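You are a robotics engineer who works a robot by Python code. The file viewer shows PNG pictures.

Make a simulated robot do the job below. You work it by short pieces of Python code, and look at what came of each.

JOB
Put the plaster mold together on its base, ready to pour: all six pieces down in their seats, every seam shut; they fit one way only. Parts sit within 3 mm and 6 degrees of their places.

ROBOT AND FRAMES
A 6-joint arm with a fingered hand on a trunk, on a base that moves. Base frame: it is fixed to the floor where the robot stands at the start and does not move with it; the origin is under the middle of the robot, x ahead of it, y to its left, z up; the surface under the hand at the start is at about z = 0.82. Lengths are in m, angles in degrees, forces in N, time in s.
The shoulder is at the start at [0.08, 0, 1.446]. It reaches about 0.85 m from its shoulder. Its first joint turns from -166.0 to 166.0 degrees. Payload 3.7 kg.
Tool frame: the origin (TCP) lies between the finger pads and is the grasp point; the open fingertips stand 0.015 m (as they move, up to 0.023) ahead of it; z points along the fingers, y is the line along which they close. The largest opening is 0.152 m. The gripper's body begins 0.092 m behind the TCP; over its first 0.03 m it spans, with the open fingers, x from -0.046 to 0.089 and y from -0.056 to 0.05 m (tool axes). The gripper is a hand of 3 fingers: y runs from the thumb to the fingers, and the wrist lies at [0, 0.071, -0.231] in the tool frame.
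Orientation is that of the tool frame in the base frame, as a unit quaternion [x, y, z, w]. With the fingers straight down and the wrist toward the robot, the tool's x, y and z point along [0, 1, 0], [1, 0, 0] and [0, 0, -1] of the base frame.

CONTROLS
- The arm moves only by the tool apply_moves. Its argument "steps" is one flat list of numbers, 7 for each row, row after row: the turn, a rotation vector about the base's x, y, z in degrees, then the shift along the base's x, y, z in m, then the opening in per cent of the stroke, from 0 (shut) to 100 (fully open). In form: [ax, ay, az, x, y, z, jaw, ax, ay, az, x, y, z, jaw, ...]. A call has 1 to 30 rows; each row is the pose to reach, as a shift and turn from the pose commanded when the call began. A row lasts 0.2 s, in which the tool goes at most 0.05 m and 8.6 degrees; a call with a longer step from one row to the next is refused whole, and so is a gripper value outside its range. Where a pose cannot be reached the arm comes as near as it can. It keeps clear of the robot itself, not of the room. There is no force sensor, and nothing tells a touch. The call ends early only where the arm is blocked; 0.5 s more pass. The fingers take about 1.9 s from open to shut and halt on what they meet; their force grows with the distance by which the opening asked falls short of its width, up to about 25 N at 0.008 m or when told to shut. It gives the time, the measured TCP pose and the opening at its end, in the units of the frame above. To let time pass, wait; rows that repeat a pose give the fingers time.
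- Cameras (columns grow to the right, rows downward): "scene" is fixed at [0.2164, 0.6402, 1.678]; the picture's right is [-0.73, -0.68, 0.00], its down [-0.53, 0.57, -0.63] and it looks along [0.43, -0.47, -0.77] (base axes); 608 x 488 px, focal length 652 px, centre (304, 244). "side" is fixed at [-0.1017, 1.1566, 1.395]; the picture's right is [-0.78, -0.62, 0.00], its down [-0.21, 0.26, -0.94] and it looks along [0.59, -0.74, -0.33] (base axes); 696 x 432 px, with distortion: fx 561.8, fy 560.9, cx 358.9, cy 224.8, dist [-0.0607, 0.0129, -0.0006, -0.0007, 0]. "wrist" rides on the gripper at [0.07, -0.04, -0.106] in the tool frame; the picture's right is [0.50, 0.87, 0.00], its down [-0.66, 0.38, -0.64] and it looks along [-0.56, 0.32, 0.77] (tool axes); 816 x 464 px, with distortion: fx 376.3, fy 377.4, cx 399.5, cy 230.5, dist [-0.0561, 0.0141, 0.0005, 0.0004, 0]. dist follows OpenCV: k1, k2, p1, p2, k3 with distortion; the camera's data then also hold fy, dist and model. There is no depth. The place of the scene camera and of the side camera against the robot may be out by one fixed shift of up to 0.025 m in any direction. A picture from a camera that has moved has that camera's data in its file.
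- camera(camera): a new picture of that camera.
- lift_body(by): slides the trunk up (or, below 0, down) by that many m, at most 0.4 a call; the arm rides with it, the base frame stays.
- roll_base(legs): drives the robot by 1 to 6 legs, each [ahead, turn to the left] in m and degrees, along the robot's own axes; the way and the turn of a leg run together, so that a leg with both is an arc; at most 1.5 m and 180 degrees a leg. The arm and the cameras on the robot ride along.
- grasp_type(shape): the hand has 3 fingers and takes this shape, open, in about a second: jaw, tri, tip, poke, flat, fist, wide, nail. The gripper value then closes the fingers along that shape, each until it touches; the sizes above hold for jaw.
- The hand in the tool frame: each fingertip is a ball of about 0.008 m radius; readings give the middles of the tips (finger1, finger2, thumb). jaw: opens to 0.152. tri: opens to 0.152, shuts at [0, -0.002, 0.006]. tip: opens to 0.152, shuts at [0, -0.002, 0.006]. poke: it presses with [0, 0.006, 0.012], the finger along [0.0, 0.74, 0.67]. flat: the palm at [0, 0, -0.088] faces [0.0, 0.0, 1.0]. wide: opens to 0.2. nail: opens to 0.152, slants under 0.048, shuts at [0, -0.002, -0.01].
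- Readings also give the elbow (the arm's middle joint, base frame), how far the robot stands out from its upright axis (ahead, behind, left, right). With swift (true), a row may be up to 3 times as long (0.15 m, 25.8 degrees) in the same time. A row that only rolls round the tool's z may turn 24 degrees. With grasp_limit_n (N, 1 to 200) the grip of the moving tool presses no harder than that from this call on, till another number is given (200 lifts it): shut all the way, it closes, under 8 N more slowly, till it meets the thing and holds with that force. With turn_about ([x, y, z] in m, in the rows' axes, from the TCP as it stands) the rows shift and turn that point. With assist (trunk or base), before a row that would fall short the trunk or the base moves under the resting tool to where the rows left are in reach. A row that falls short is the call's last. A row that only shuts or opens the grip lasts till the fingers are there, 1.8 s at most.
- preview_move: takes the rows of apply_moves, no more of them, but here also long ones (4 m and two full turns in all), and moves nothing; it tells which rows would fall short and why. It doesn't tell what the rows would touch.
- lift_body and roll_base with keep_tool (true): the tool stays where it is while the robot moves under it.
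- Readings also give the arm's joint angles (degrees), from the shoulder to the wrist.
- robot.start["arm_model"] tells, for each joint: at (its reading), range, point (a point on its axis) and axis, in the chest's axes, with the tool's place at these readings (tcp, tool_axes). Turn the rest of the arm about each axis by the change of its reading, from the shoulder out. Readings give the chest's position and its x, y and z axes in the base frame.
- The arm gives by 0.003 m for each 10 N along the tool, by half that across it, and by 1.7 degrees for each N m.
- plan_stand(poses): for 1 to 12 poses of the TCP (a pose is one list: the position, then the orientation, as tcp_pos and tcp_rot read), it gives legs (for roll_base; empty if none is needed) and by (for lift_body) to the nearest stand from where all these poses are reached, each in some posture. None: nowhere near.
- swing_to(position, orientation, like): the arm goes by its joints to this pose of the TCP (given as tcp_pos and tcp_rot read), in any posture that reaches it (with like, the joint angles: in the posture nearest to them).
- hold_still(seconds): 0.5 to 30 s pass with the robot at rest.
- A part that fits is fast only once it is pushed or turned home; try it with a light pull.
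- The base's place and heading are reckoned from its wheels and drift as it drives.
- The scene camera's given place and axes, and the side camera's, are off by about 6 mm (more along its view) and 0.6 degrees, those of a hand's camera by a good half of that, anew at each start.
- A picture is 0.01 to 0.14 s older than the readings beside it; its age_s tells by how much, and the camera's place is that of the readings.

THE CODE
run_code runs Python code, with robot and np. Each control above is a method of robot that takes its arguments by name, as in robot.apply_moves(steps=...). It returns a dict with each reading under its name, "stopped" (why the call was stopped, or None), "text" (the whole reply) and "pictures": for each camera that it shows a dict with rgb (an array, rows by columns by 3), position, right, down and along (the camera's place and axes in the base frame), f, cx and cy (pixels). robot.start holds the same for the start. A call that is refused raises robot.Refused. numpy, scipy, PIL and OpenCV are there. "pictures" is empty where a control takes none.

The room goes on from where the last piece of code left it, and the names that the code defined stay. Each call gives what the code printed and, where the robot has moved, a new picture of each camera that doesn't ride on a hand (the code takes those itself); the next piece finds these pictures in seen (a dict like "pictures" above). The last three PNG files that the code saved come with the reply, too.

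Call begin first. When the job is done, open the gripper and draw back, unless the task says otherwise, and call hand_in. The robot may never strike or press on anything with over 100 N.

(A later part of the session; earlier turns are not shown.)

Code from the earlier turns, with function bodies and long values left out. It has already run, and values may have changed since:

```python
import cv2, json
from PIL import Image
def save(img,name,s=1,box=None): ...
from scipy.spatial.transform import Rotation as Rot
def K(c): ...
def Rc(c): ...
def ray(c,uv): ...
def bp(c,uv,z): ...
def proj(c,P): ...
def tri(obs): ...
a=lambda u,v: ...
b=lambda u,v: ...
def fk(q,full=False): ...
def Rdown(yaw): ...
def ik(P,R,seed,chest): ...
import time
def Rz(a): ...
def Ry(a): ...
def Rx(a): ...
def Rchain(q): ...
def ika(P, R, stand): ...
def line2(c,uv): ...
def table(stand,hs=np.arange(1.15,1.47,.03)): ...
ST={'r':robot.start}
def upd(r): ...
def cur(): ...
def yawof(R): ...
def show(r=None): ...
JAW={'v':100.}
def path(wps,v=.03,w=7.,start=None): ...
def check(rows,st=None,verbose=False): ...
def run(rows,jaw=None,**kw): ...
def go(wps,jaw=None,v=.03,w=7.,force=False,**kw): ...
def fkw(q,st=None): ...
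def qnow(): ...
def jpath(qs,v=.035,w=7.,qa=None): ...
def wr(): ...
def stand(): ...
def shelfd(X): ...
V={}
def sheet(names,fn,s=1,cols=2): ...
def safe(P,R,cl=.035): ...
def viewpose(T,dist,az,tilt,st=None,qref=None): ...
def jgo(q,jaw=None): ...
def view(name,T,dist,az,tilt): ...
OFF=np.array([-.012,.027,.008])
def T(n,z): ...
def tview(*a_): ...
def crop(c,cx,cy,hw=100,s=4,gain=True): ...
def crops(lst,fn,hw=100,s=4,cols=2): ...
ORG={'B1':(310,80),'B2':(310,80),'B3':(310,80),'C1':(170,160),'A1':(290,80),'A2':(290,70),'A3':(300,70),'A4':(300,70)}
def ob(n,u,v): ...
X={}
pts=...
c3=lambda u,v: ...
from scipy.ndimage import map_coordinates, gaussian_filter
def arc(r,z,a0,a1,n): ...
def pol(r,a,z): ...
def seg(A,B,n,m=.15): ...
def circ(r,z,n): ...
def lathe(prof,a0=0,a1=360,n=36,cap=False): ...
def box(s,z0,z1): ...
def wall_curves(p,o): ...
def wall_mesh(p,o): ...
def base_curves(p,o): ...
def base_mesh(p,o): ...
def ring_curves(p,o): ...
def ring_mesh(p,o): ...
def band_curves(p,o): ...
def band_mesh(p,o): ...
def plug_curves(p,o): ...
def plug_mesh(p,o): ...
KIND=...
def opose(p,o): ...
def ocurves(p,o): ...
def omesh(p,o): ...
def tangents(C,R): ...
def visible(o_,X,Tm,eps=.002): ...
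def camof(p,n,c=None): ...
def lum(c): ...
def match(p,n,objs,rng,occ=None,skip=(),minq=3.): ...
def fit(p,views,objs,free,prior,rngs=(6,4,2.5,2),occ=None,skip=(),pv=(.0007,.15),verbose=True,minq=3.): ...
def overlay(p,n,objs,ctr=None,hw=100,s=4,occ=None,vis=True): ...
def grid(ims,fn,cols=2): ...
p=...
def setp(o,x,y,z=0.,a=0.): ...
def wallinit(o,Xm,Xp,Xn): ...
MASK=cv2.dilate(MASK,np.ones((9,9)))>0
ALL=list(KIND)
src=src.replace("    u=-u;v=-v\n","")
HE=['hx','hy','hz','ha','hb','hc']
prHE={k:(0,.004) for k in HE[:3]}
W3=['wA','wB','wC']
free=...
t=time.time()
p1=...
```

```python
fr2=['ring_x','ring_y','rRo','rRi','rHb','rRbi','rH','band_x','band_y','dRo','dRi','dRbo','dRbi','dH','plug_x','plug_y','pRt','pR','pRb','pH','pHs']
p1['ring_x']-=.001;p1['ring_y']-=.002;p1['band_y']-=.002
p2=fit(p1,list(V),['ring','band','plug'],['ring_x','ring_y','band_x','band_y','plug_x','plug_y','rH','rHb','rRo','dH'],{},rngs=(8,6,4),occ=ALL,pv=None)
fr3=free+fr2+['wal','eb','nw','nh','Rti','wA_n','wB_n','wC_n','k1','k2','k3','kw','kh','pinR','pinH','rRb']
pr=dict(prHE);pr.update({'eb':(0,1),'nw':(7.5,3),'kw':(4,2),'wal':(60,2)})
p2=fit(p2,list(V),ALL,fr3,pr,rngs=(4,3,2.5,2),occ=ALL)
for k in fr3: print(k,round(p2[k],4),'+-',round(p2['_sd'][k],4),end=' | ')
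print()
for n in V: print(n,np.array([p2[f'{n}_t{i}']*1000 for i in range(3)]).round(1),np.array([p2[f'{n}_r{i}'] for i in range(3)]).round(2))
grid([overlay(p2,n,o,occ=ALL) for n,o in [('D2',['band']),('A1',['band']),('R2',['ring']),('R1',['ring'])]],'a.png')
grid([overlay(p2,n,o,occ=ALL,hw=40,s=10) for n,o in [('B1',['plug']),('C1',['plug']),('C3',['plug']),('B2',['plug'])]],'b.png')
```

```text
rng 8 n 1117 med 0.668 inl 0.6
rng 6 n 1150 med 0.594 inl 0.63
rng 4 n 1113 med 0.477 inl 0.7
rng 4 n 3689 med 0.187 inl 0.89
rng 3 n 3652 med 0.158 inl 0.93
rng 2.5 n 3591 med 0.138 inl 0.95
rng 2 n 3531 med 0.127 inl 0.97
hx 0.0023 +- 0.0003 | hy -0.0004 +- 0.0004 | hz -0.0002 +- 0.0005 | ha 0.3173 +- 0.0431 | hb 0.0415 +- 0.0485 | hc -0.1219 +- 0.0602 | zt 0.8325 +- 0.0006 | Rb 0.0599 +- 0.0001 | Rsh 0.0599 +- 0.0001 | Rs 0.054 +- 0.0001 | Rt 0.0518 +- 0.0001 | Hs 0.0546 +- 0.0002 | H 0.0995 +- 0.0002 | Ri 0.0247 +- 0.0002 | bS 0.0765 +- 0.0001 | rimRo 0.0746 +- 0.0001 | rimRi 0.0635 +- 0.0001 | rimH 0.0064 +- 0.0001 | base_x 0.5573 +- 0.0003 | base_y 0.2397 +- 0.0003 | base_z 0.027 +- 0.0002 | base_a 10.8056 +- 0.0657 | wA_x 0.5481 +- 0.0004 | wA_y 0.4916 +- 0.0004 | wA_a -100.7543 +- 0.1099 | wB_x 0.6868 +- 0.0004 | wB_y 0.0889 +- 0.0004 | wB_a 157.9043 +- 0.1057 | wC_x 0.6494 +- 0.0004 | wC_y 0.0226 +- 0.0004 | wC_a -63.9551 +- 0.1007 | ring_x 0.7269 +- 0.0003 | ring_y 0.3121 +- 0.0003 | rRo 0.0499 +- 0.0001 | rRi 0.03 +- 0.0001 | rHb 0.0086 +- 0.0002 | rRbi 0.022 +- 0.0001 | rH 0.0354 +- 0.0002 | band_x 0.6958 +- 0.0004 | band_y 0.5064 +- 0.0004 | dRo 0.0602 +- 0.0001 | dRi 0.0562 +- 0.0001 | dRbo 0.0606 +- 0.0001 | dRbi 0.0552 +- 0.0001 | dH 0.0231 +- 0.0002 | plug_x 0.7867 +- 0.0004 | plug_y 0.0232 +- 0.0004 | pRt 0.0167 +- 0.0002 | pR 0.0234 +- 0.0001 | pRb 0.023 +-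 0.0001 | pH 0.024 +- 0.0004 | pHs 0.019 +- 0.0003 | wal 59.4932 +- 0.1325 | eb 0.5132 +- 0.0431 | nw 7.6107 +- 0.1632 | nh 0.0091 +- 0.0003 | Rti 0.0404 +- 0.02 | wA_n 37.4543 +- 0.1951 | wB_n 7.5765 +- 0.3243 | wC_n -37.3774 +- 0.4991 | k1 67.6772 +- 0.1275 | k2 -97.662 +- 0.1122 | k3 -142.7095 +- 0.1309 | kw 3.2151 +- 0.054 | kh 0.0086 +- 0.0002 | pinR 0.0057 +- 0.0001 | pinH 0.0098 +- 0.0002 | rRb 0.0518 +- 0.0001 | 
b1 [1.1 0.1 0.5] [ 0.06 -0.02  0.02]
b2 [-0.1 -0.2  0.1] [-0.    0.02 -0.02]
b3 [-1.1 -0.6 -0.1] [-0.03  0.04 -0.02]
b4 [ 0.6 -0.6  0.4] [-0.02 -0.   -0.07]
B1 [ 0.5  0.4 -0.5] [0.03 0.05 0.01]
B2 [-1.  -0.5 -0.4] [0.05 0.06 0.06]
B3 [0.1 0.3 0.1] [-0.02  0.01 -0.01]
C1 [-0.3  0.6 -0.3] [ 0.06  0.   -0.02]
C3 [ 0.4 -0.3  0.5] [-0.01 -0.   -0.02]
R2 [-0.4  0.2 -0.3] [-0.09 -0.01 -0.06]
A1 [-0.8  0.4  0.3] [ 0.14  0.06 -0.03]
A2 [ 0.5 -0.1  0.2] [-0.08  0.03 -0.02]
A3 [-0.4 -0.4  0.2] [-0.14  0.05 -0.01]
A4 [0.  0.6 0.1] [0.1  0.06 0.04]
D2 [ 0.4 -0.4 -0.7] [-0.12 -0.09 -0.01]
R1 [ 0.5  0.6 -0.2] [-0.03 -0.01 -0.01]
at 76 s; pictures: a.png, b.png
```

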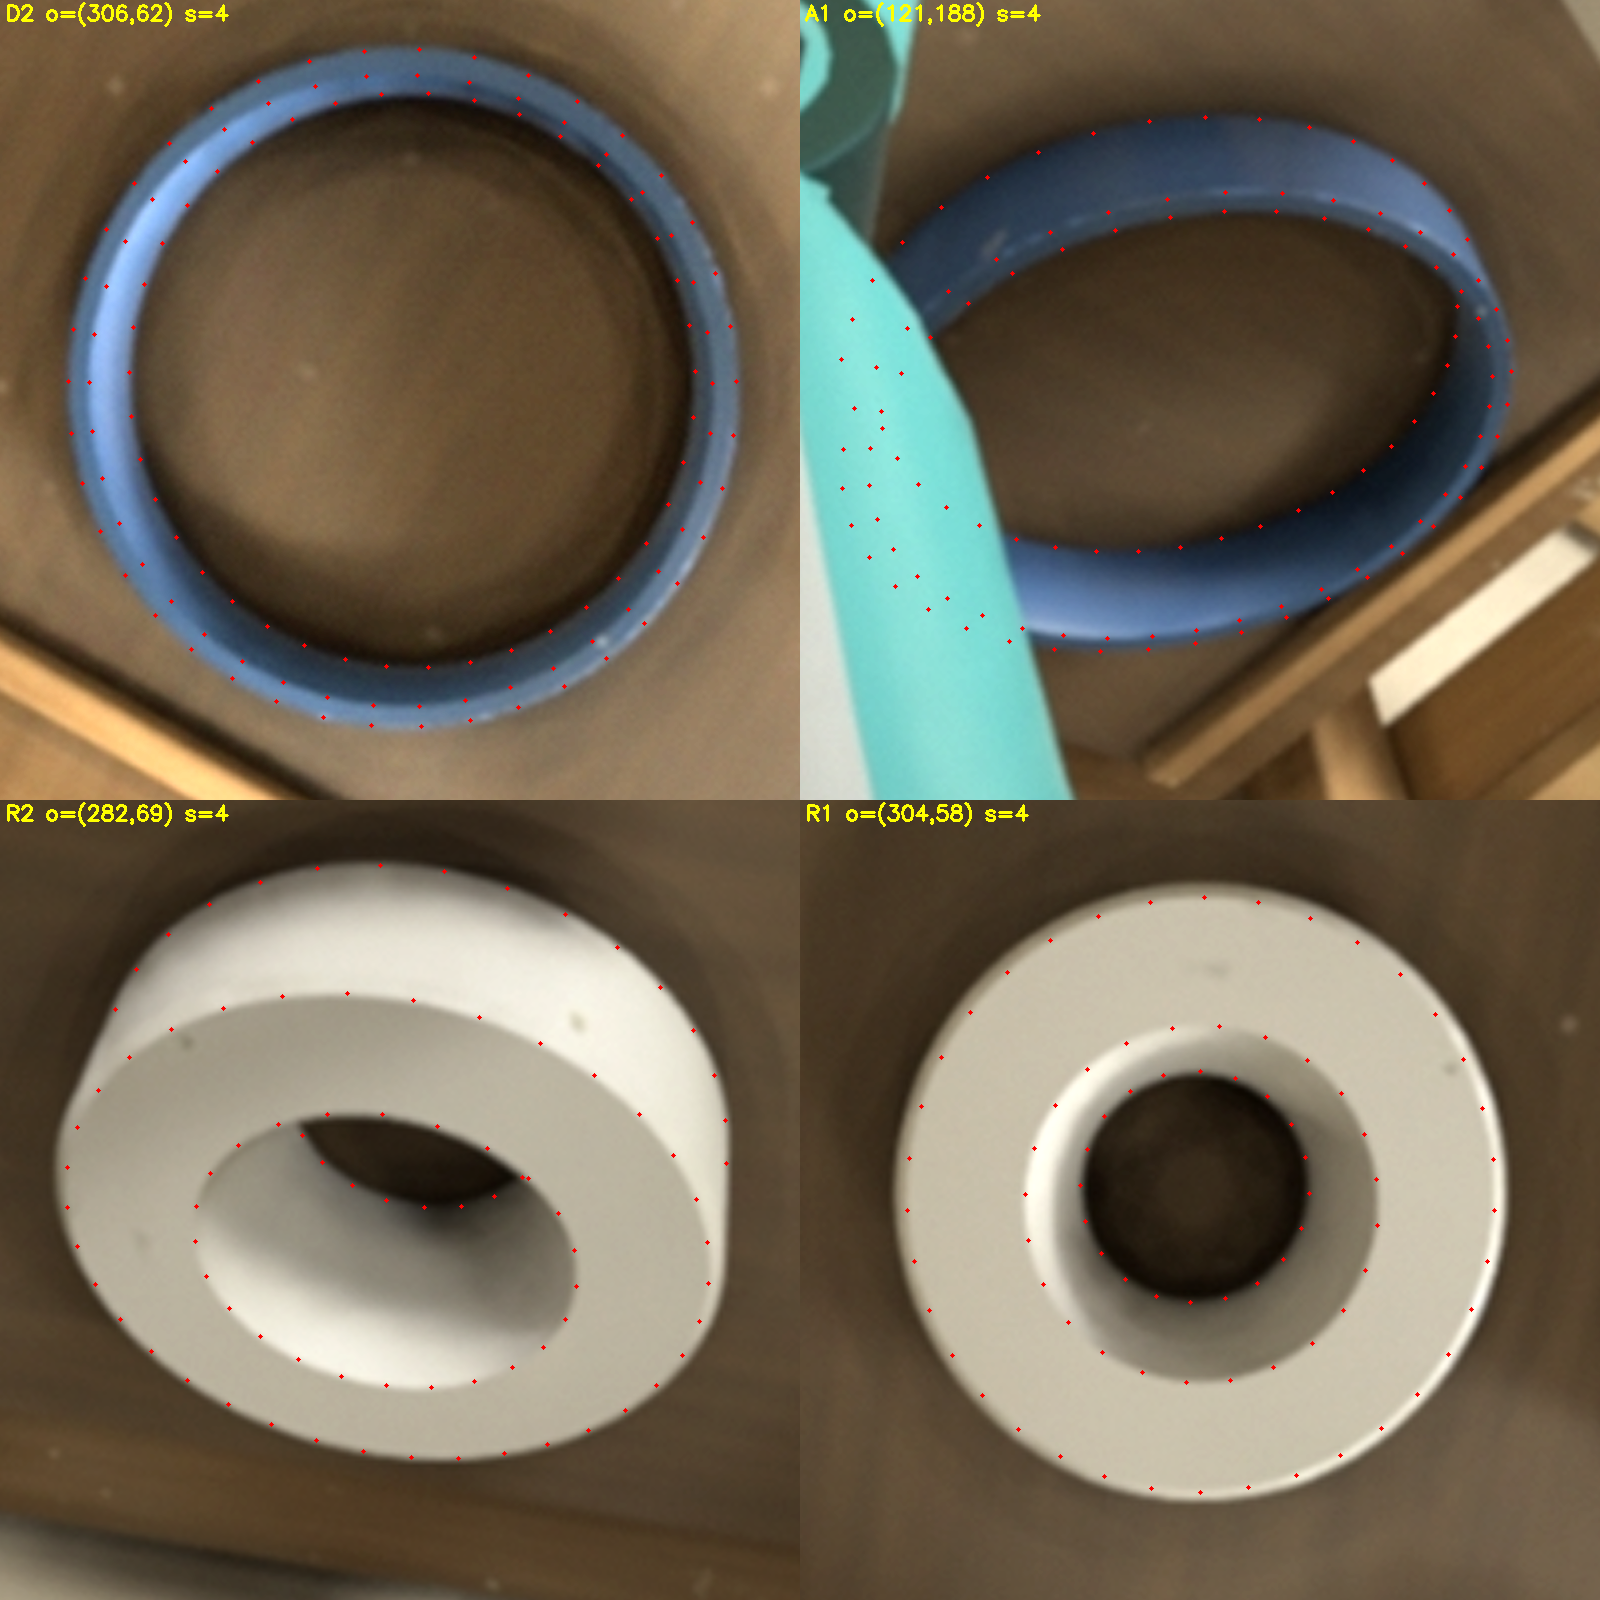

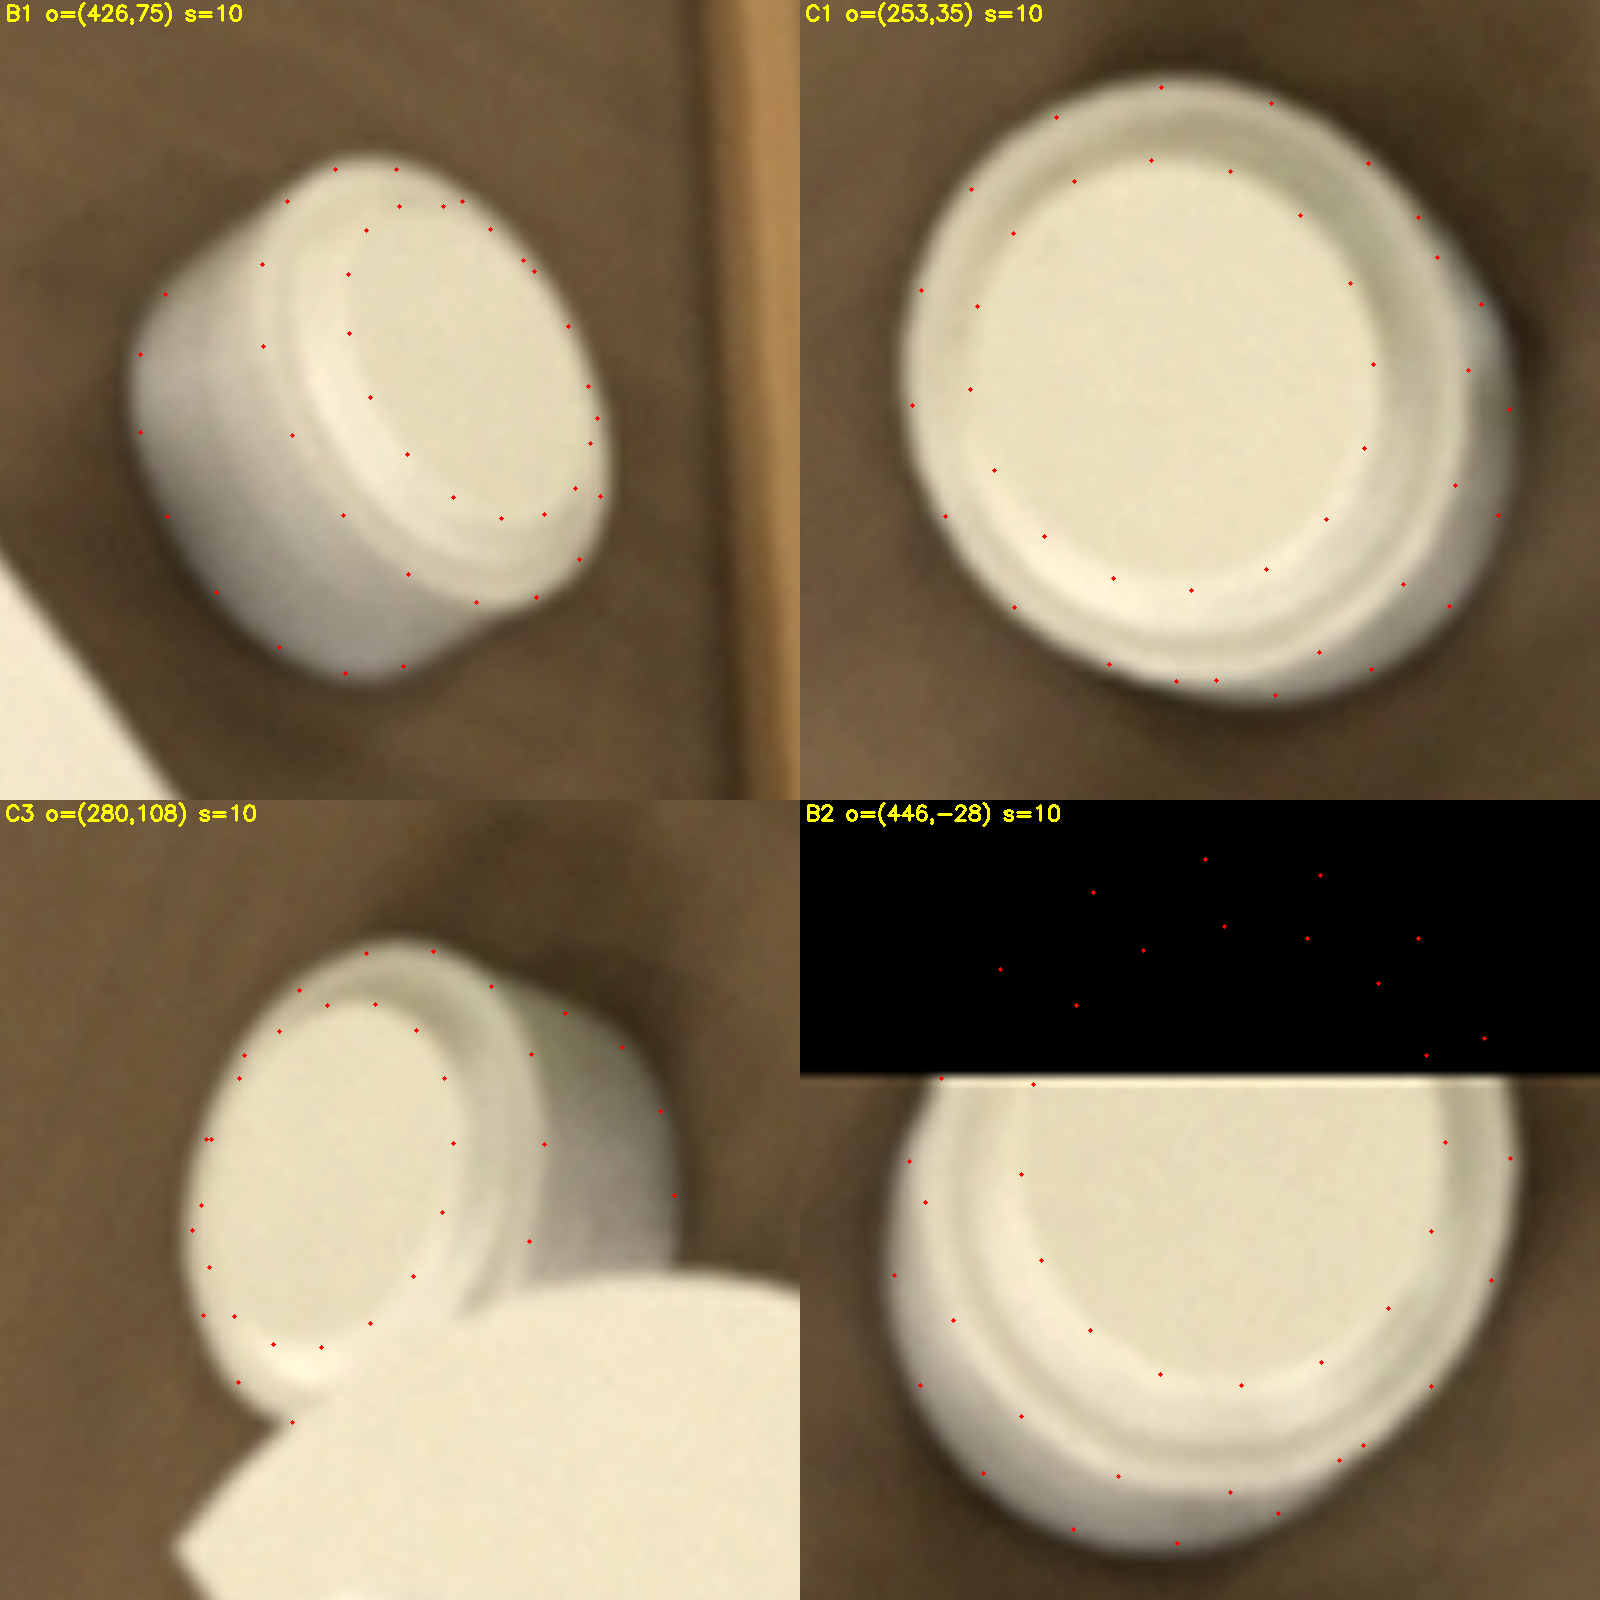

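```python
p=p2
import pickle;pickle.dump((p,{n:{k:v for k,v in c.items() if k!='L'} for n,c in V.items()}),open('state1.pkl','wb'))
OBS={'base':(.557,.24,.11,.87),'wA':(.541,.455,.055,.933),'band':(.696,.506,.062,.856),'ring':(.727,.312,.053,.868),'plug':(.787,.023,.025,.857),'wB':(.653,.103,.055,.933),'wC':(.665,-.01,.055,.933)}
q=ika(np.array([.6,.24,1.0]),Rdown(140),stand())[0][0];print(q);jgo(q);show()
def grip(j,n=2,**kw):
    JAW['v']=j;r=upd(robot.apply_moves(steps=[0,0,0,0,0,0,float(j)]*n,**kw));return r
TIPCAL={}
for j in (100,90,80,70,60,50,40,30,25,20,15,10,5,0):
    r=grip(j);TIPCAL[j]=r['fingertips'];print(j,r['finger_gap'],r['fingertips'])
    if j in(20,): 
        V['g20']=wr();G1=robot.camera(camera='scene')['pictures']['scene'];G2=robot.camera(camera='side')['pictures']['side']
r=grip(20)
save(V['g20']['rgb'],'a.png',1.5)
u,v=proj(G1,cur()[0]-OFF+[0,0,.05]);u2,v2=proj(G2,cur()[0]-OFF+[0,0,.05])
grid([crop(G1,u,v,100,4),crop(G2,u2,v2,66.7,6)[:800,:800]],'b.png')
```

```text
[  -5.3227   16.2345    0.       97.2128  -32.434   -88.8336 -130.0557]
t 77.6 P [0.6016 0.2368 0.9993] yaw 140.0 z [-0.0028 -0.0035 -1.    ] gap 0.1518 q [-4.8, 16.2, 0.0, 97.1, -32.4, -88.5, -130.5] h 1.4758 st [0.1047, 0.1627, 11.3] stopped None
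100 0.1518 [[0.0729, 0.0422, 0.006], [-0.0726, 0.0418, 0.0055], [-0.0004, -0.0848, 0.0057]]
90 0.1358 [[0.0664, 0.0385, 0.0069], [-0.0663, 0.0385, 0.0068], [-0.0001, -0.0768, 0.0064]]
80 0.1185 [[0.0601, 0.0335, 0.0065], [-0.0602, 0.0334, 0.0056], [0.0007, -0.0695, 0.0061]]
70 0.1047 [[0.0521, 0.0309, 0.0063], [-0.0514, 0.0302, 0.0061], [-0.0004, -0.0624, 0.0055]]
60 0.0902 [[0.0459, 0.0261, 0.006], [-0.0455, 0.026, 0.0058], [-0.0002, -0.0542, 0.0063]]
50 0.0755 [[0.0402, 0.0228, 0.0067], [-0.0399, 0.0233, 0.0062], [0.0005, -0.0458, 0.006]]
40 0.06 [[0.0337, 0.0189, 0.0074], [-0.0346, 0.0184, 0.0066], [0.0002, -0.0388, 0.0065]]
30 0.0442 [[0.0256, 0.0145, 0.0057], [-0.0262, 0.0158, 0.006], [-0.0007, -0.0307, 0.0061]]
25 0.0374 [[0.0233, 0.0139, 0.0061], [-0.0232, 0.014, 0.0062], [-0.0001, -0.0273, 0.0063]]
20 0.0311 [[0.0184, 0.0109, 0.0053], [-0.0197, 0.011, 0.0063], [0.0005, -0.0239, 0.0054]]
15 0.0217 [[0.0151, 0.0081, 0.0053], [-0.0154, 0.0082, 0.0049], [-0.0001, -0.0193, 0.0062]]
10 0.0155 [[0.0133, 0.0076, 0.0059], [-0.013, 0.0088, 0.0061], [0.0004, -0.0163, 0.0062]]
5 0.0063 [[0.0097, 0.0059, 0.0056], [-0.0104, 0.0065, 0.0066], [0.0003, -0.0129, 0.0064]]
0 0.0 [[0.0048, 0.0023, 0.0062], [-0.0047, 0.0023, 0.0057], [-0.0003, -0.0059, 0.0052]]
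at 96 s; pictures: scene, side, a.png, b.png
```

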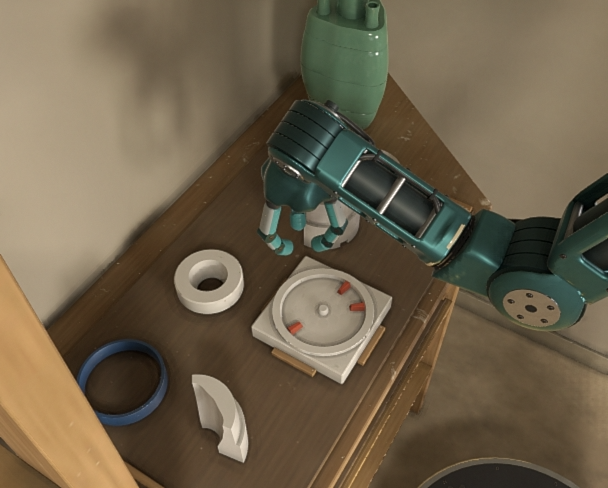

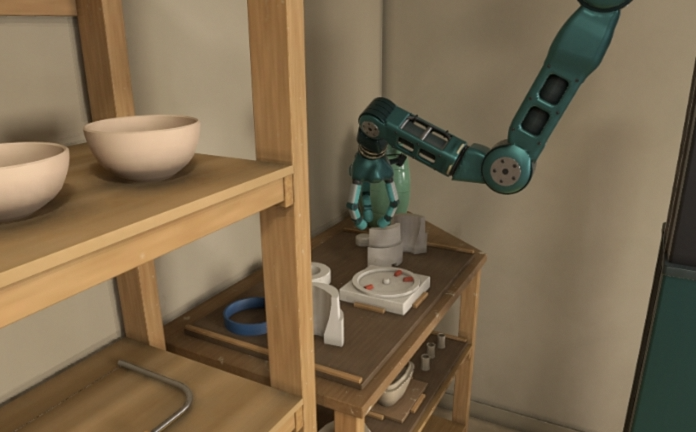

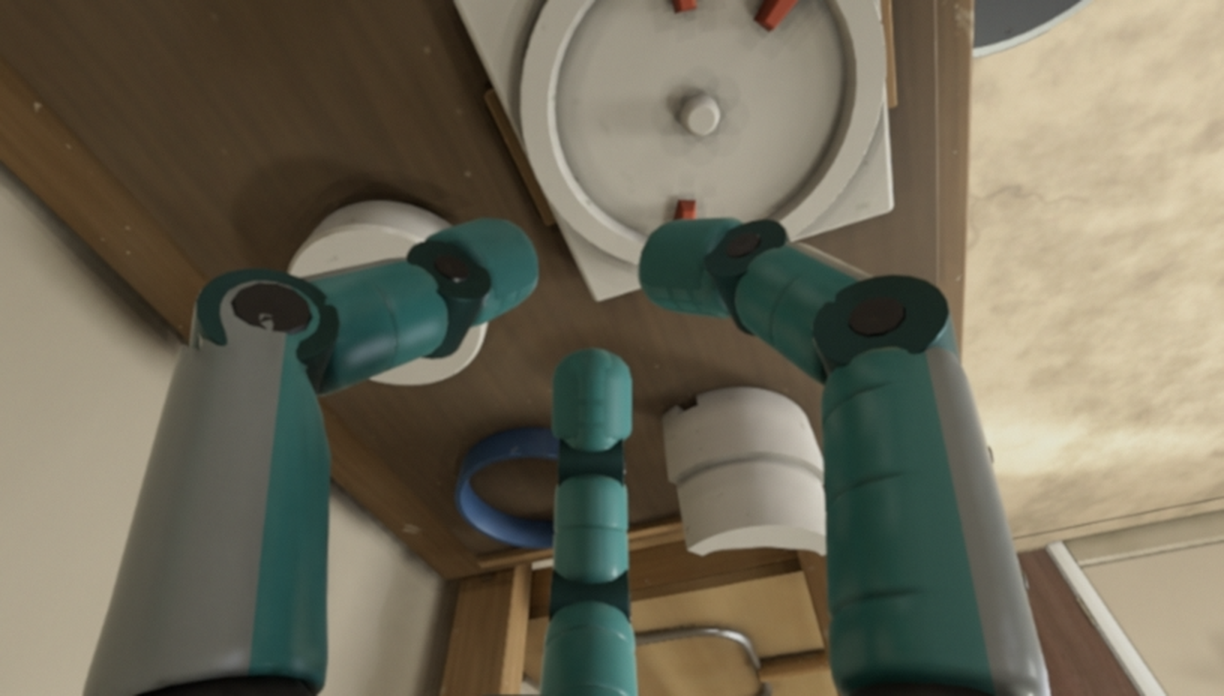

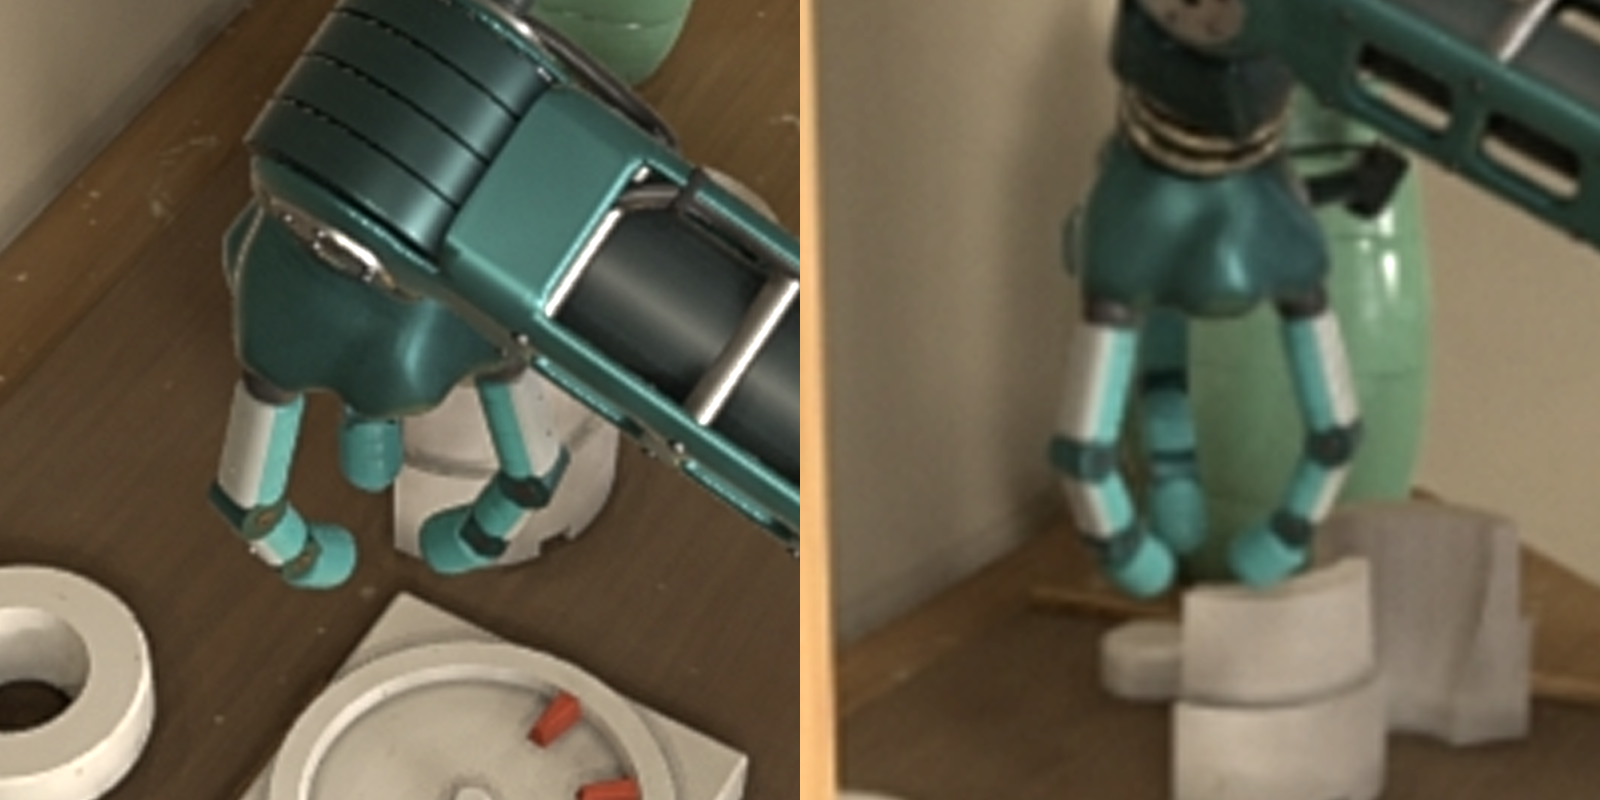

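```python
def d2(a): return np.array([np.cos(np.radians(a)),np.sin(np.radians(a)),0])
BC=np.array([p['base_x'],p['base_y'],p['zt']+p['base_z']])
def hrange(poses,st,mm=4):
    ok=[]
    for h in np.arange(1.1,1.481,.01):
        g=True
        for P,R in poses:
            s=ika(np.array(P),R,(*st[:3],h))
            if not s or s[0][1]<mm or s[0][2][2]<1.02: g=False;break
        if g: ok.append(h)
    return (round(ok[0],2),round(ok[-1],2)) if ok else None
st=stand();print(st)
for yaw in range(100,260,10):
    R=Rdown(yaw)
    print(yaw,'plug',hrange([((p['plug_x'],p['plug_y'],z),R) for z in(.849,.97)],st),'onpin',hrange([((*BC[:2],z),R) for z in(.876,.99)],st),
      'band',hrange([((p['band_x'],p['band_y'],z),R) for z in(.849,.97)],st),'ring',hrange([((p['ring_x'],p['ring_y'],z),R) for z in(.86,.97)],st),'top',hrange([((*BC[:2],z),R) for z in(.93,1.01)],st))
SLOT={'wB':70.8,'wA':-169.2,'wC':-49.2}
for o in W3:
    for fl in (0,180):
        pk=np.array([p[o+'_x'],p[o+'_y'],0])+d2(p[o+'_a'])*.044;pl=BC*[1,1,0]+d2(SLOT[o])*.044
        print(o,'fingers out' if fl==0 else 'thumb out')
        for sx in (-.05,0,.05,.1,.13):
            s=''
            for sy in (-.1,0,.08,.16,.24,.32):
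                st=(sx,sy,11)
                a_=hrange([(pk+[0,0,z],Rdown(p[o+'_a']+fl)) for z in (.92,.98)],st);b_=hrange([(pl+[0,0,z],Rdown(SLOT[o]+fl)) for z in (.947,.98)],st)
                f=lambda x:'    -    ' if x is None else '%.2f-%.2f'%x
                s+=f' [{f(a_)} {f(b_)}]'
            print('%5.2f'%sx,s)
```

```text
(0.1009, 0.1623, np.float64(11.204303754074964), 1.4758)
100 plug (np.float64(1.13), np.float64(1.15)) onpin None band None ring None top None
110 plug (np.float64(1.11), np.float64(1.21)) onpin (np.float64(1.45), np.float64(1.48)) band None ring (np.float64(1.26), np.float64(1.31)) top (np.float64(1.47), np.float64(1.48))
120 plug (np.float64(1.14), np.float64(1.25)) onpin (np.float64(1.42), np.float64(1.48)) band None ring (np.float64(1.22), np.float64(1.34)) top (np.float64(1.44), np.float64(1.48))
130 plug (np.float64(1.16), np.float64(1.28)) onpin (np.float64(1.39), np.float64(1.48)) band None ring (np.float64(1.22), np.float64(1.37)) top (np.float64(1.41), np.float64(1.48))
140 plug (np.float64(1.18), np.float64(1.29)) onpin (np.float64(1.36), np.float64(1.48)) band (np.float64(1.1), np.float64(1.19)) ring (np.float64(1.24), np.float64(1.39)) top (np.float64(1.38), np.float64(1.48))
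150 plug (np.float64(1.19), np.float64(1.31)) onpin (np.float64(1.36), np.float64(1.48)) band (np.float64(1.13), np.float64(1.24)) ring (np.float64(1.25), np.float64(1.4)) top (np.float64(1.36), np.float64(1.48))
160 plug None onpin (np.float64(1.36), np.float64(1.48)) band (np.float64(1.16), np.float64(1.27)) ring (np.float64(1.26), np.float64(1.42)) top (np.float64(1.35), np.float64(1.48))
170 plug None onpin (np.float64(1.36), np.float64(1.48)) band (np.float64(1.18), np.float64(1.3)) ring (np.float64(1.26), np.float64(1.43)) top (np.float64(1.36), np.float64(1.48))
180 plug (np.float64(1.19), np.float64(1.31)) onpin None band (np.float64(1.2), np.float64(1.32)) ring (np.float64(1.27), np.float64(1.43)) top None
190 plug (np.float64(1.18), np.float64(1.3)) onpin None band (np.float64(1.21), np.float64(1.33)) ring None top None
200 plug (np.float64(1.17), np.float64(1.28)) onpin (np.float64(1.48), np.float64(1.48)) band (np.float64(1.26), np.float64(1.34)) ring None top None
210 plug (np.float64(1.15), np.float64(1.25)) onpin (np.float64(1.36), np.float64(1.48)) band None ring (np.float64(1.27), np.float64(1.43)) top (np.float64(1.35), np.float64(1.48))
220 plug (np.float64(1.12), np.float64(1.22)) onpin (np.float64(1.36), np.float64(1.48)) band None ring (np.float64(1.26), np.float64(1.42)) top (np.float64(1.35), np.float64(1.48))
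230 plug (np.float64(1.12), np.float64(1.16)) onpin (np.float64(1.36), np.float64(1.48)) band (np.float64(1.21), np.float64(1.34)) ring (np.float64(1.26), np.float64(1.41)) top (np.float64(1.37), np.float64(1.48))
240 plug None onpin (np.float64(1.37), np.float64(1.48)) band (np.float64(1.2), np.float64(1.33)) ring (np.float64(1.25), np.float64(1.4)) top (np.float64(1.39), np.float64(1.48))
250 plug None onpin (np.float64(1.39), np.float64(1.48)) band (np.float64(1.19), np.float64(1.31)) ring (np.float64(1.23), np.float64(1.38)) top (np.float64(1.41), np.float64(1.48))
wA fingers out
-0.05  [    -     1.19-1.48] [    -     1.33-1.48] [1.10-1.34     -    ] [1.17-1.42     -    ] [1.22-1.47 1.35-1.48] [1.28-1.48 1.29-1.48]
 0.00  [    -     1.24-1.48] [1.10-1.33 1.30-1.48] [1.19-1.44     -    ] [1.25-1.48     -    ] [1.28-1.48 1.37-1.48] [1.33-1.48 1.32-1.48]
 0.05  [    -     1.28-1.48] [1.17-1.42 1.33-1.48] [1.25-1.48     -    ] [1.29-1.48     -    ] [1.32-1.48 1.37-1.48] [1.36-1.48 1.34-1.48]
 0.10  [1.10-1.32 1.31-1.48] [1.23-1.48 1.35-1.48] [1.29-1.48 1.45-1.48] [1.32-1.48     -    ] [1.34-1.48 1.37-1.48] [1.39-1.48 1.36-1.48]
 0.13  [1.11-1.37 1.32-1.48] [1.26-1.48 1.35-1.48] [1.31-1.48 1.40-1.48] [1.33-1.48     -    ] [1.35-1.48 1.37-1.48] [1.39-1.48 1.36-1.48]
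wA thumb out
-0.05  [    -         -    ] [    -         -    ] [    -         -    ] [    -         -    ] [    -         -    ] [    -         -    ]
 0.00  [    -         -    ] [    -         -    ] [    -         -    ] [    -         -    ] [    -         -    ] [    -         -    ]
 0.05  [    -         -    ] [    -         -    ] [    -         -    ] [    -         -    ] [    -         -    ] [    -         -    ]
 0.10  [    -         -    ] [    -         -    ] [    -         -    ] [    -         -    ] [    -         -    ] [    -         -    ]
 0.13  [    -         -    ] [    -         -    ] [    -         -    ] [    -         -    ] [    -         -    ] [    -         -    ]
wB fingers out
-0.05  [1.10-1.27     -    ] [1.10-1.36     -    ] [1.14-1.39     -    ] [1.14-1.39     -    ] [    -         -    ] [    -     1.36-1.39]
 0.00  [1.16-1.41     -    ] [1.21-1.46     -    ] [1.23-1.48     -    ] [1.23-1.48     -    ] [    -     1.46-1.47] [    -     1.44-1.48]
 0.05  [1.23-1.48     -    ] [1.27-1.48     -    ] [1.28-1.48     -    ] [1.30-1.48     -    ] [    -         -    ] [    -     1.48-1.48]
 0.10  [1.28-1.48     -    ] [1.31-1.48     -    ] [1.32-1.48     -    ] [1.36-1.48     -    ] [    -         -    ] [    -         -    ]
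 0.13  [1.30-1.48     -    ] [1.33-1.48     -    ] [1.34-1.48     -    ] [1.39-1.48     -    ] [    -         -    ] [    -         -    ]
wB thumb out
-0.05  [    -     1.14-1.25] [    -     1.10-1.41] [    -     1.14-1.46] [    -     1.20-1.48] [    -     1.25-1.48] [    -     1.28-1.46]
 0.00  [    -     1.10-1.41] [    -     1.19-1.48] [    -     1.23-1.48] [    -     1.28-1.48] [    -     1.32-1.48] [    -     1.35-1.48]
 0.05  [    -     1.18-1.48] [    -     1.26-1.48] [    -     1.28-1.48] [    -     1.32-1.48] [    -     1.36-1.48] [    -     1.40-1.48]
 0.10  [    -     1.24-1.48] [    -     1.30-1.48] [    -     1.32-1.48] [    -     1.35-1.48] [    -     1.39-1.48] [    -     1.43-1.48]
 0.13  [    -     1.27-1.48] [    -     1.32-1.48] [    -     1.33-1.48] [    -     1.37-1.48] [    -     1.41-1.48] [    -     1.45-1.48]
wC fingers out
-0.05  [    -         -    ] [    -         -    ] [    -         -    ] [    -         -    ] [    -         -    ] [    -         -    ]
 0.00  [    -         -    ] [    -         -    ] [    -         -    ] [    -         -    ] [    -         -    ] [    -         -    ]
 0.05  [    -     1.36-1.41] [    -     1.45-1.48] [    -         -    ] [    -         -    ] [    -         -    ] [    -         -    ]
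 0.10  [1.45-1.45 1.41-1.48] [    -         -    ] [    -         -    ] [    -         -    ] [    -         -    ] [    -         -    ]
 0.13  [1.48-1.48 1.43-1.48] [    -         -    ] [    -         -    ] [    -         -    ] [    -         -    ] [    -         -    ]
wC thumb out
-0.05  [    -         -    ] [    -     1.10-1.38] [    -     1.16-1.45] [    -     1.18-1.48] [    -     1.19-1.48] [    -     1.18-1.48]
 0.00  [1.10-1.34 1.19-1.36] [1.12-1.38 1.26-1.48] [1.11-1.37 1.27-1.48] [1.10-1.34 1.26-1.48] [1.11-1.25 1.26-1.48] [    -     1.25-1.48]
 0.05  [1.26-1.45 1.30-1.45] [1.23-1.47 1.33-1.48] [1.22-1.47 1.32-1.48] [1.20-1.45 1.31-1.48] [1.15-1.40 1.30-1.48] [1.10-1.30 1.30-1.48]
 0.10  [1.33-1.48 1.37-1.48] [1.30-1.48 1.38-1.48] [1.28-1.48 1.37-1.48] [1.26-1.48 1.35-1.48] [1.23-1.48 1.33-1.48] [1.17-1.41 1.33-1.48]
 0.13  [1.36-1.48 1.40-1.48] [1.32-1.48 1.41-1.48] [1.30-1.48 1.39-1.48] [1.29-1.48 1.36-1.48] [1.26-1.48 1.35-1.48] [1.21-1.46 1.34-1.48]
at 96 s; pictures: none, as the robot has not moved
```

```python
def trunk(h,keep=True):
    by=h-stand()[3]
    r=upd(robot.lift_body(by=float(by),keep_tool=keep))
    if r['stopped']: print('STOPPED',r['stopped'])
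    return r
def rel(dP=(0,0,0),dR=(0,0,0),n=1,jaw=None,hold=0,**kw):
    if jaw is not None: JAW['v']=jaw
    steps=[]
    for i in list(range(1,n+1))+[n]*hold: steps+=[float(x)*i/n for x in dR]+[float(x)*i/n for x in dP]+[float(JAW['v'])]
    r=upd(robot.apply_moves(steps=steps,**kw))
    if r['stopped']: print('STOPPED',r['stopped'])
    return r
def handmask(c):
    a=cv2.GaussianBlur(c['rgb'],(0,0),1.2).astype(float);R_,G_,B_=a[...,0],a[...,1],a[...,2]
    m=((G_>R_*1.12+2)&(G_>B_*.92)).astype(np.uint8)
    m=cv2.morphologyEx(m,cv2.MORPH_OPEN,np.ones((3,3)));m=cv2.morphologyEx(m,cv2.MORPH_CLOSE,np.ones((15,15)))
    m[150:,:95]=1;m[150:,700:]=1
    return cv2.dilate(m,np.ones((11,11)))>0
NV=[0]
def snap(tag):
    NV[0]+=1;n=f'{tag}{NV[0]}';V[n]=wr();V[n]['mask']=handmask(V[n]);V[n]['tips']=np.array(ST['r']['fingertips']);return n
grip(43)
go([((.70,.11,1.0),Rdown(148))]);trunk(1.33);go([((.76,.05,.99),Rdown(148))]);trunk(1.28)
go([((p['plug_x'],p['plug_y'],.93),Rdown(148))],v=.02);show()
n1=snap('pl')
p3=fit(p,[n1],['plug'],['plug_x','plug_y'],{},rngs=(6,3,2),occ=ALL,pv=None);print(p3['plug_x']-p['plug_x'],p3['plug_y']-p['plug_y'])
im=V[n1]['rgb'].copy();im[V[n1]['mask']]//=2;save(im,'a.png',1.3)
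grid([overlay(p,n1,['plug'],occ=ALL),overlay(p3,n1,['plug'],occ=ALL)],'b.png')
```

```text
t 105.1 P [0.7844 0.0225 0.9324] yaw 148.0 z [-0.0002  0.0045 -1.    ] gap 0.0652 q [23.4, 55.1, 0.0, 53.3, -13.2, -70.7, -160.0] h 1.2799 st [0.1047, 0.1627, 11.3] stopped None
rng 6 n 37 med 0.36 inl 0.89
rng 3 n 36 med 0.287 inl 1.0
rng 2 n 36 med 0.271 inl 1.0
0.0005332811765027534 0.000494526274474355
at 105 s; pictures: scene, side, a.png, b.png
```

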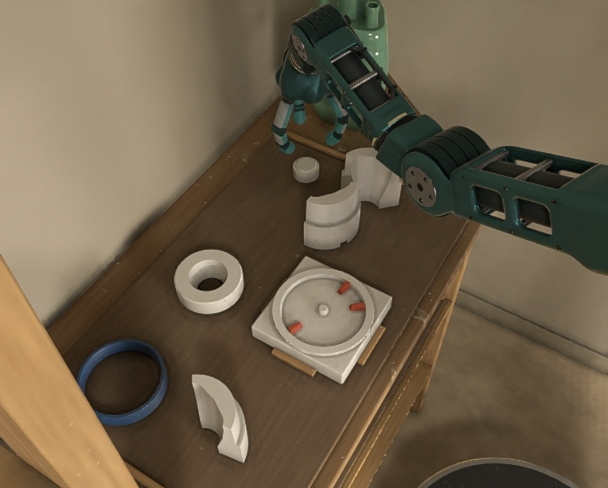

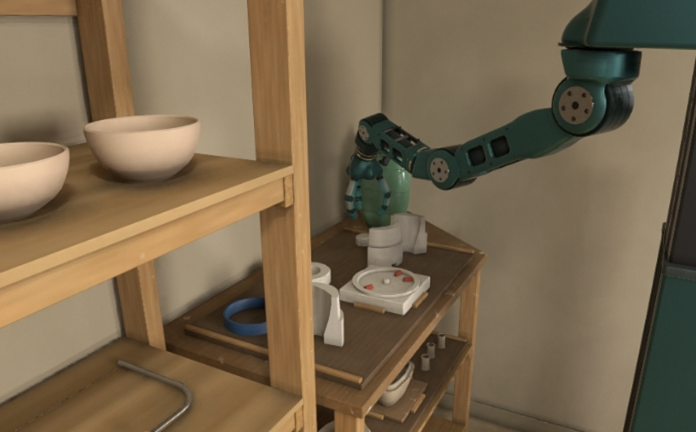

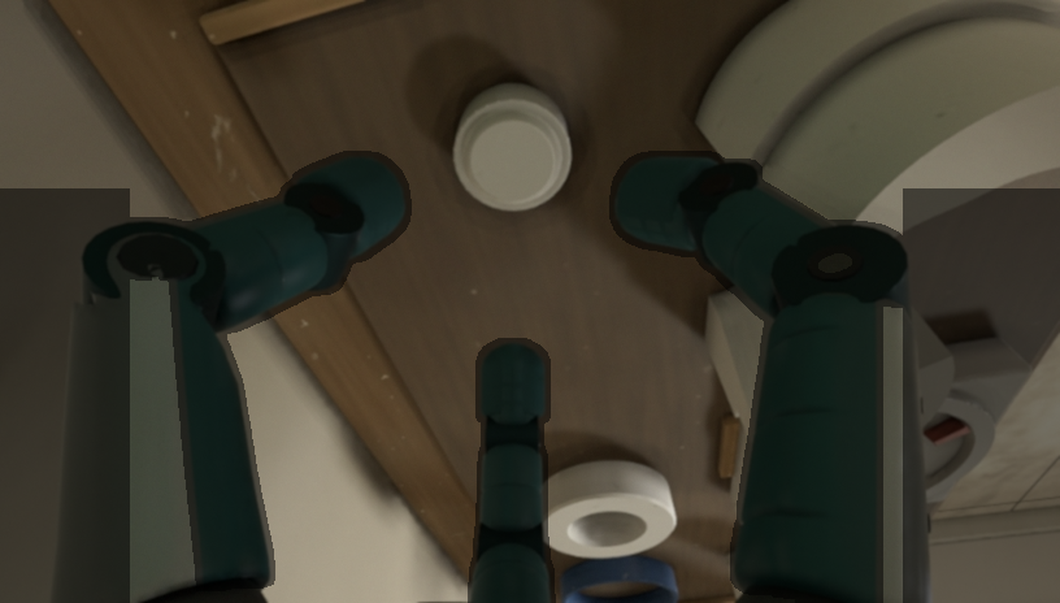

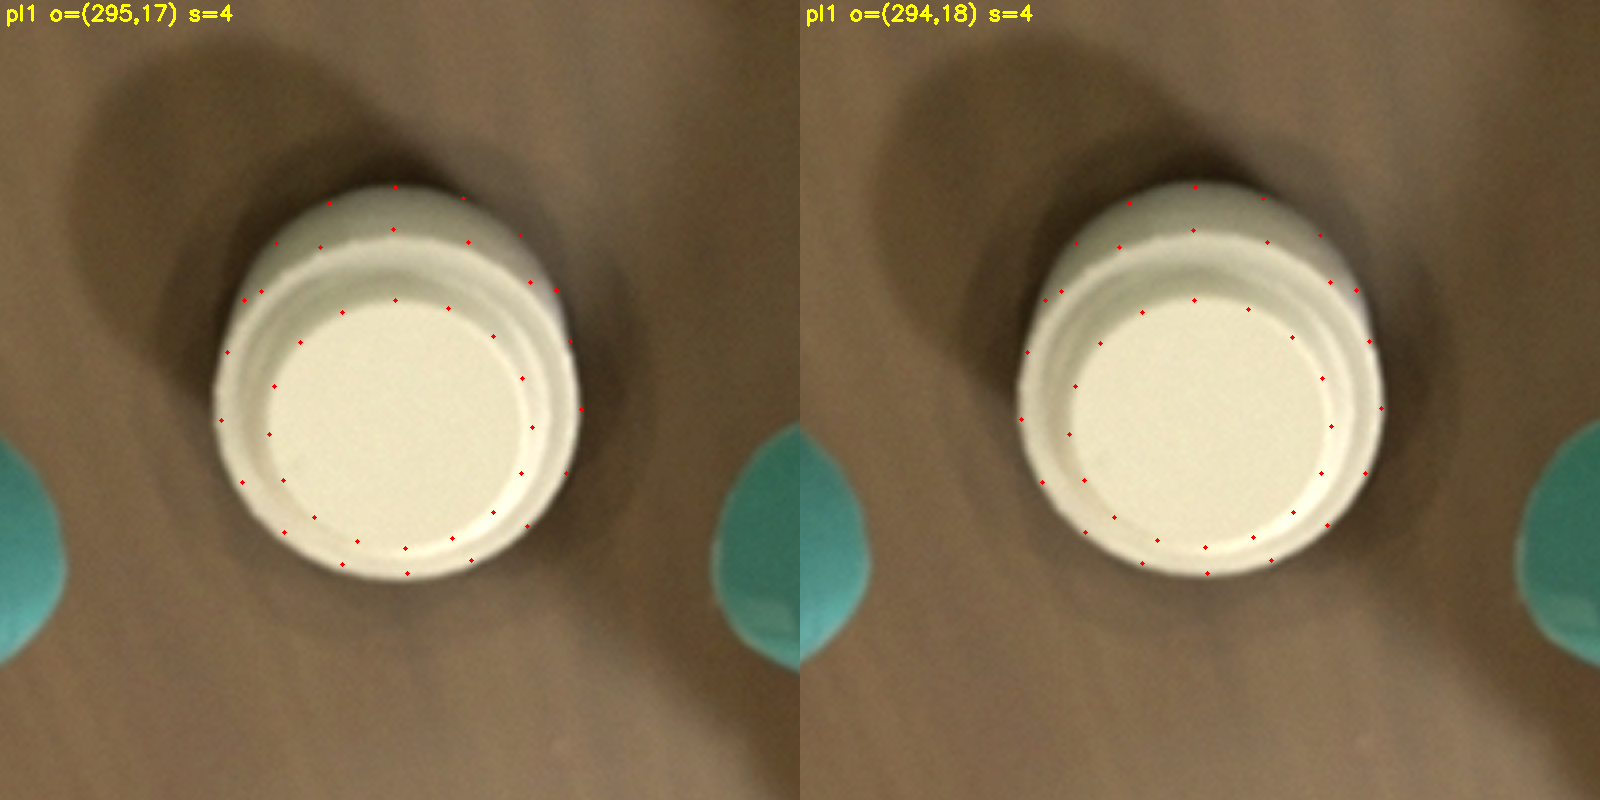

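```python
p['plug_x']=p3['plug_x'];p['plug_y']=p3['plug_y']
go([((p['plug_x'],p['plug_y'],.875),Rdown(148))],v=.015);show();n2=snap('pl')
go([((p['plug_x'],p['plug_y'],.855),Rdown(148))],v=.007);show();n3=snap('pl')
pv_=[n1,n2,n3,'B1','C1','C3']
p3=fit(p,pv_,['plug','wC','ring'],['plug_x','plug_y','pR','pRb','pRt','pH','pHs'],{},rngs=(6,3,2),occ=ALL)
print({k:round(p3[k],4) for k in ['plug_x','plug_y','pR','pRb','pRt','pH','pHs']})
def tcp_vis(p_,n):
    c=camof(p_,n);c0=camof({k:p_[k] for k in HE},n);dR=Rc(c)@Rc(c0).T
    return c['position']+dR@(V[n]['P']-c0['position']),dR@V[n]['R']
for n in (n1,n2,n3): print(V[n]['P'],tcp_vis(p3,n)[0])
save(V[n3]['rgb'],'a.png',1.3)
grid([overlay(p3,n2,['plug'],occ=ALL),overlay(p3,n3,['plug'],occ=ALL)],'b.png')
```

```text
t 106.5 P [0.7897 0.0254 0.8732] yaw 148.1 z [-0.0062 -0.0012 -1.    ] gap 0.0652 q [22.9, 54.9, 0.0, 41.1, -15.3, -59.0, -156.2] h 1.2799 st [0.1047, 0.1627, 11.3] stopped None
t 107.6 P [0.7859 0.0241 0.8562] yaw 148.1 z [ 0.0047 -0.0043 -1.    ] gap 0.0652 q [23.2, 53.4, 0.0, 40.2, -15.6, -56.0, -155.6] h 1.2799 st [0.1047, 0.1628, 11.3] stopped None
rng 6 n 633 med 0.188 inl 0.87
rng 3 n 609 med 0.142 inl 0.96
rng 2 n 595 med 0.137 inl 0.99
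{'plug_x': np.float64(0.7864), 'plug_y': np.float64(0.0232), 'pR': np.float64(0.0233), 'pRb': np.float64(0.0231), 'pRt': np.float64(0.0168), 'pH': np.float64(0.0241), 'pHs': np.float64(0.0197)}
[0.7844 0.0225 0.9324] [0.7838 0.022  0.9322]
[0.7897 0.0254 0.8732] [0.7902 0.0246 0.8727]
[0.7859 0.0241 0.8562] [0.7863 0.0244 0.8556]
at 108 s; pictures: scene, side, a.png, b.png
```

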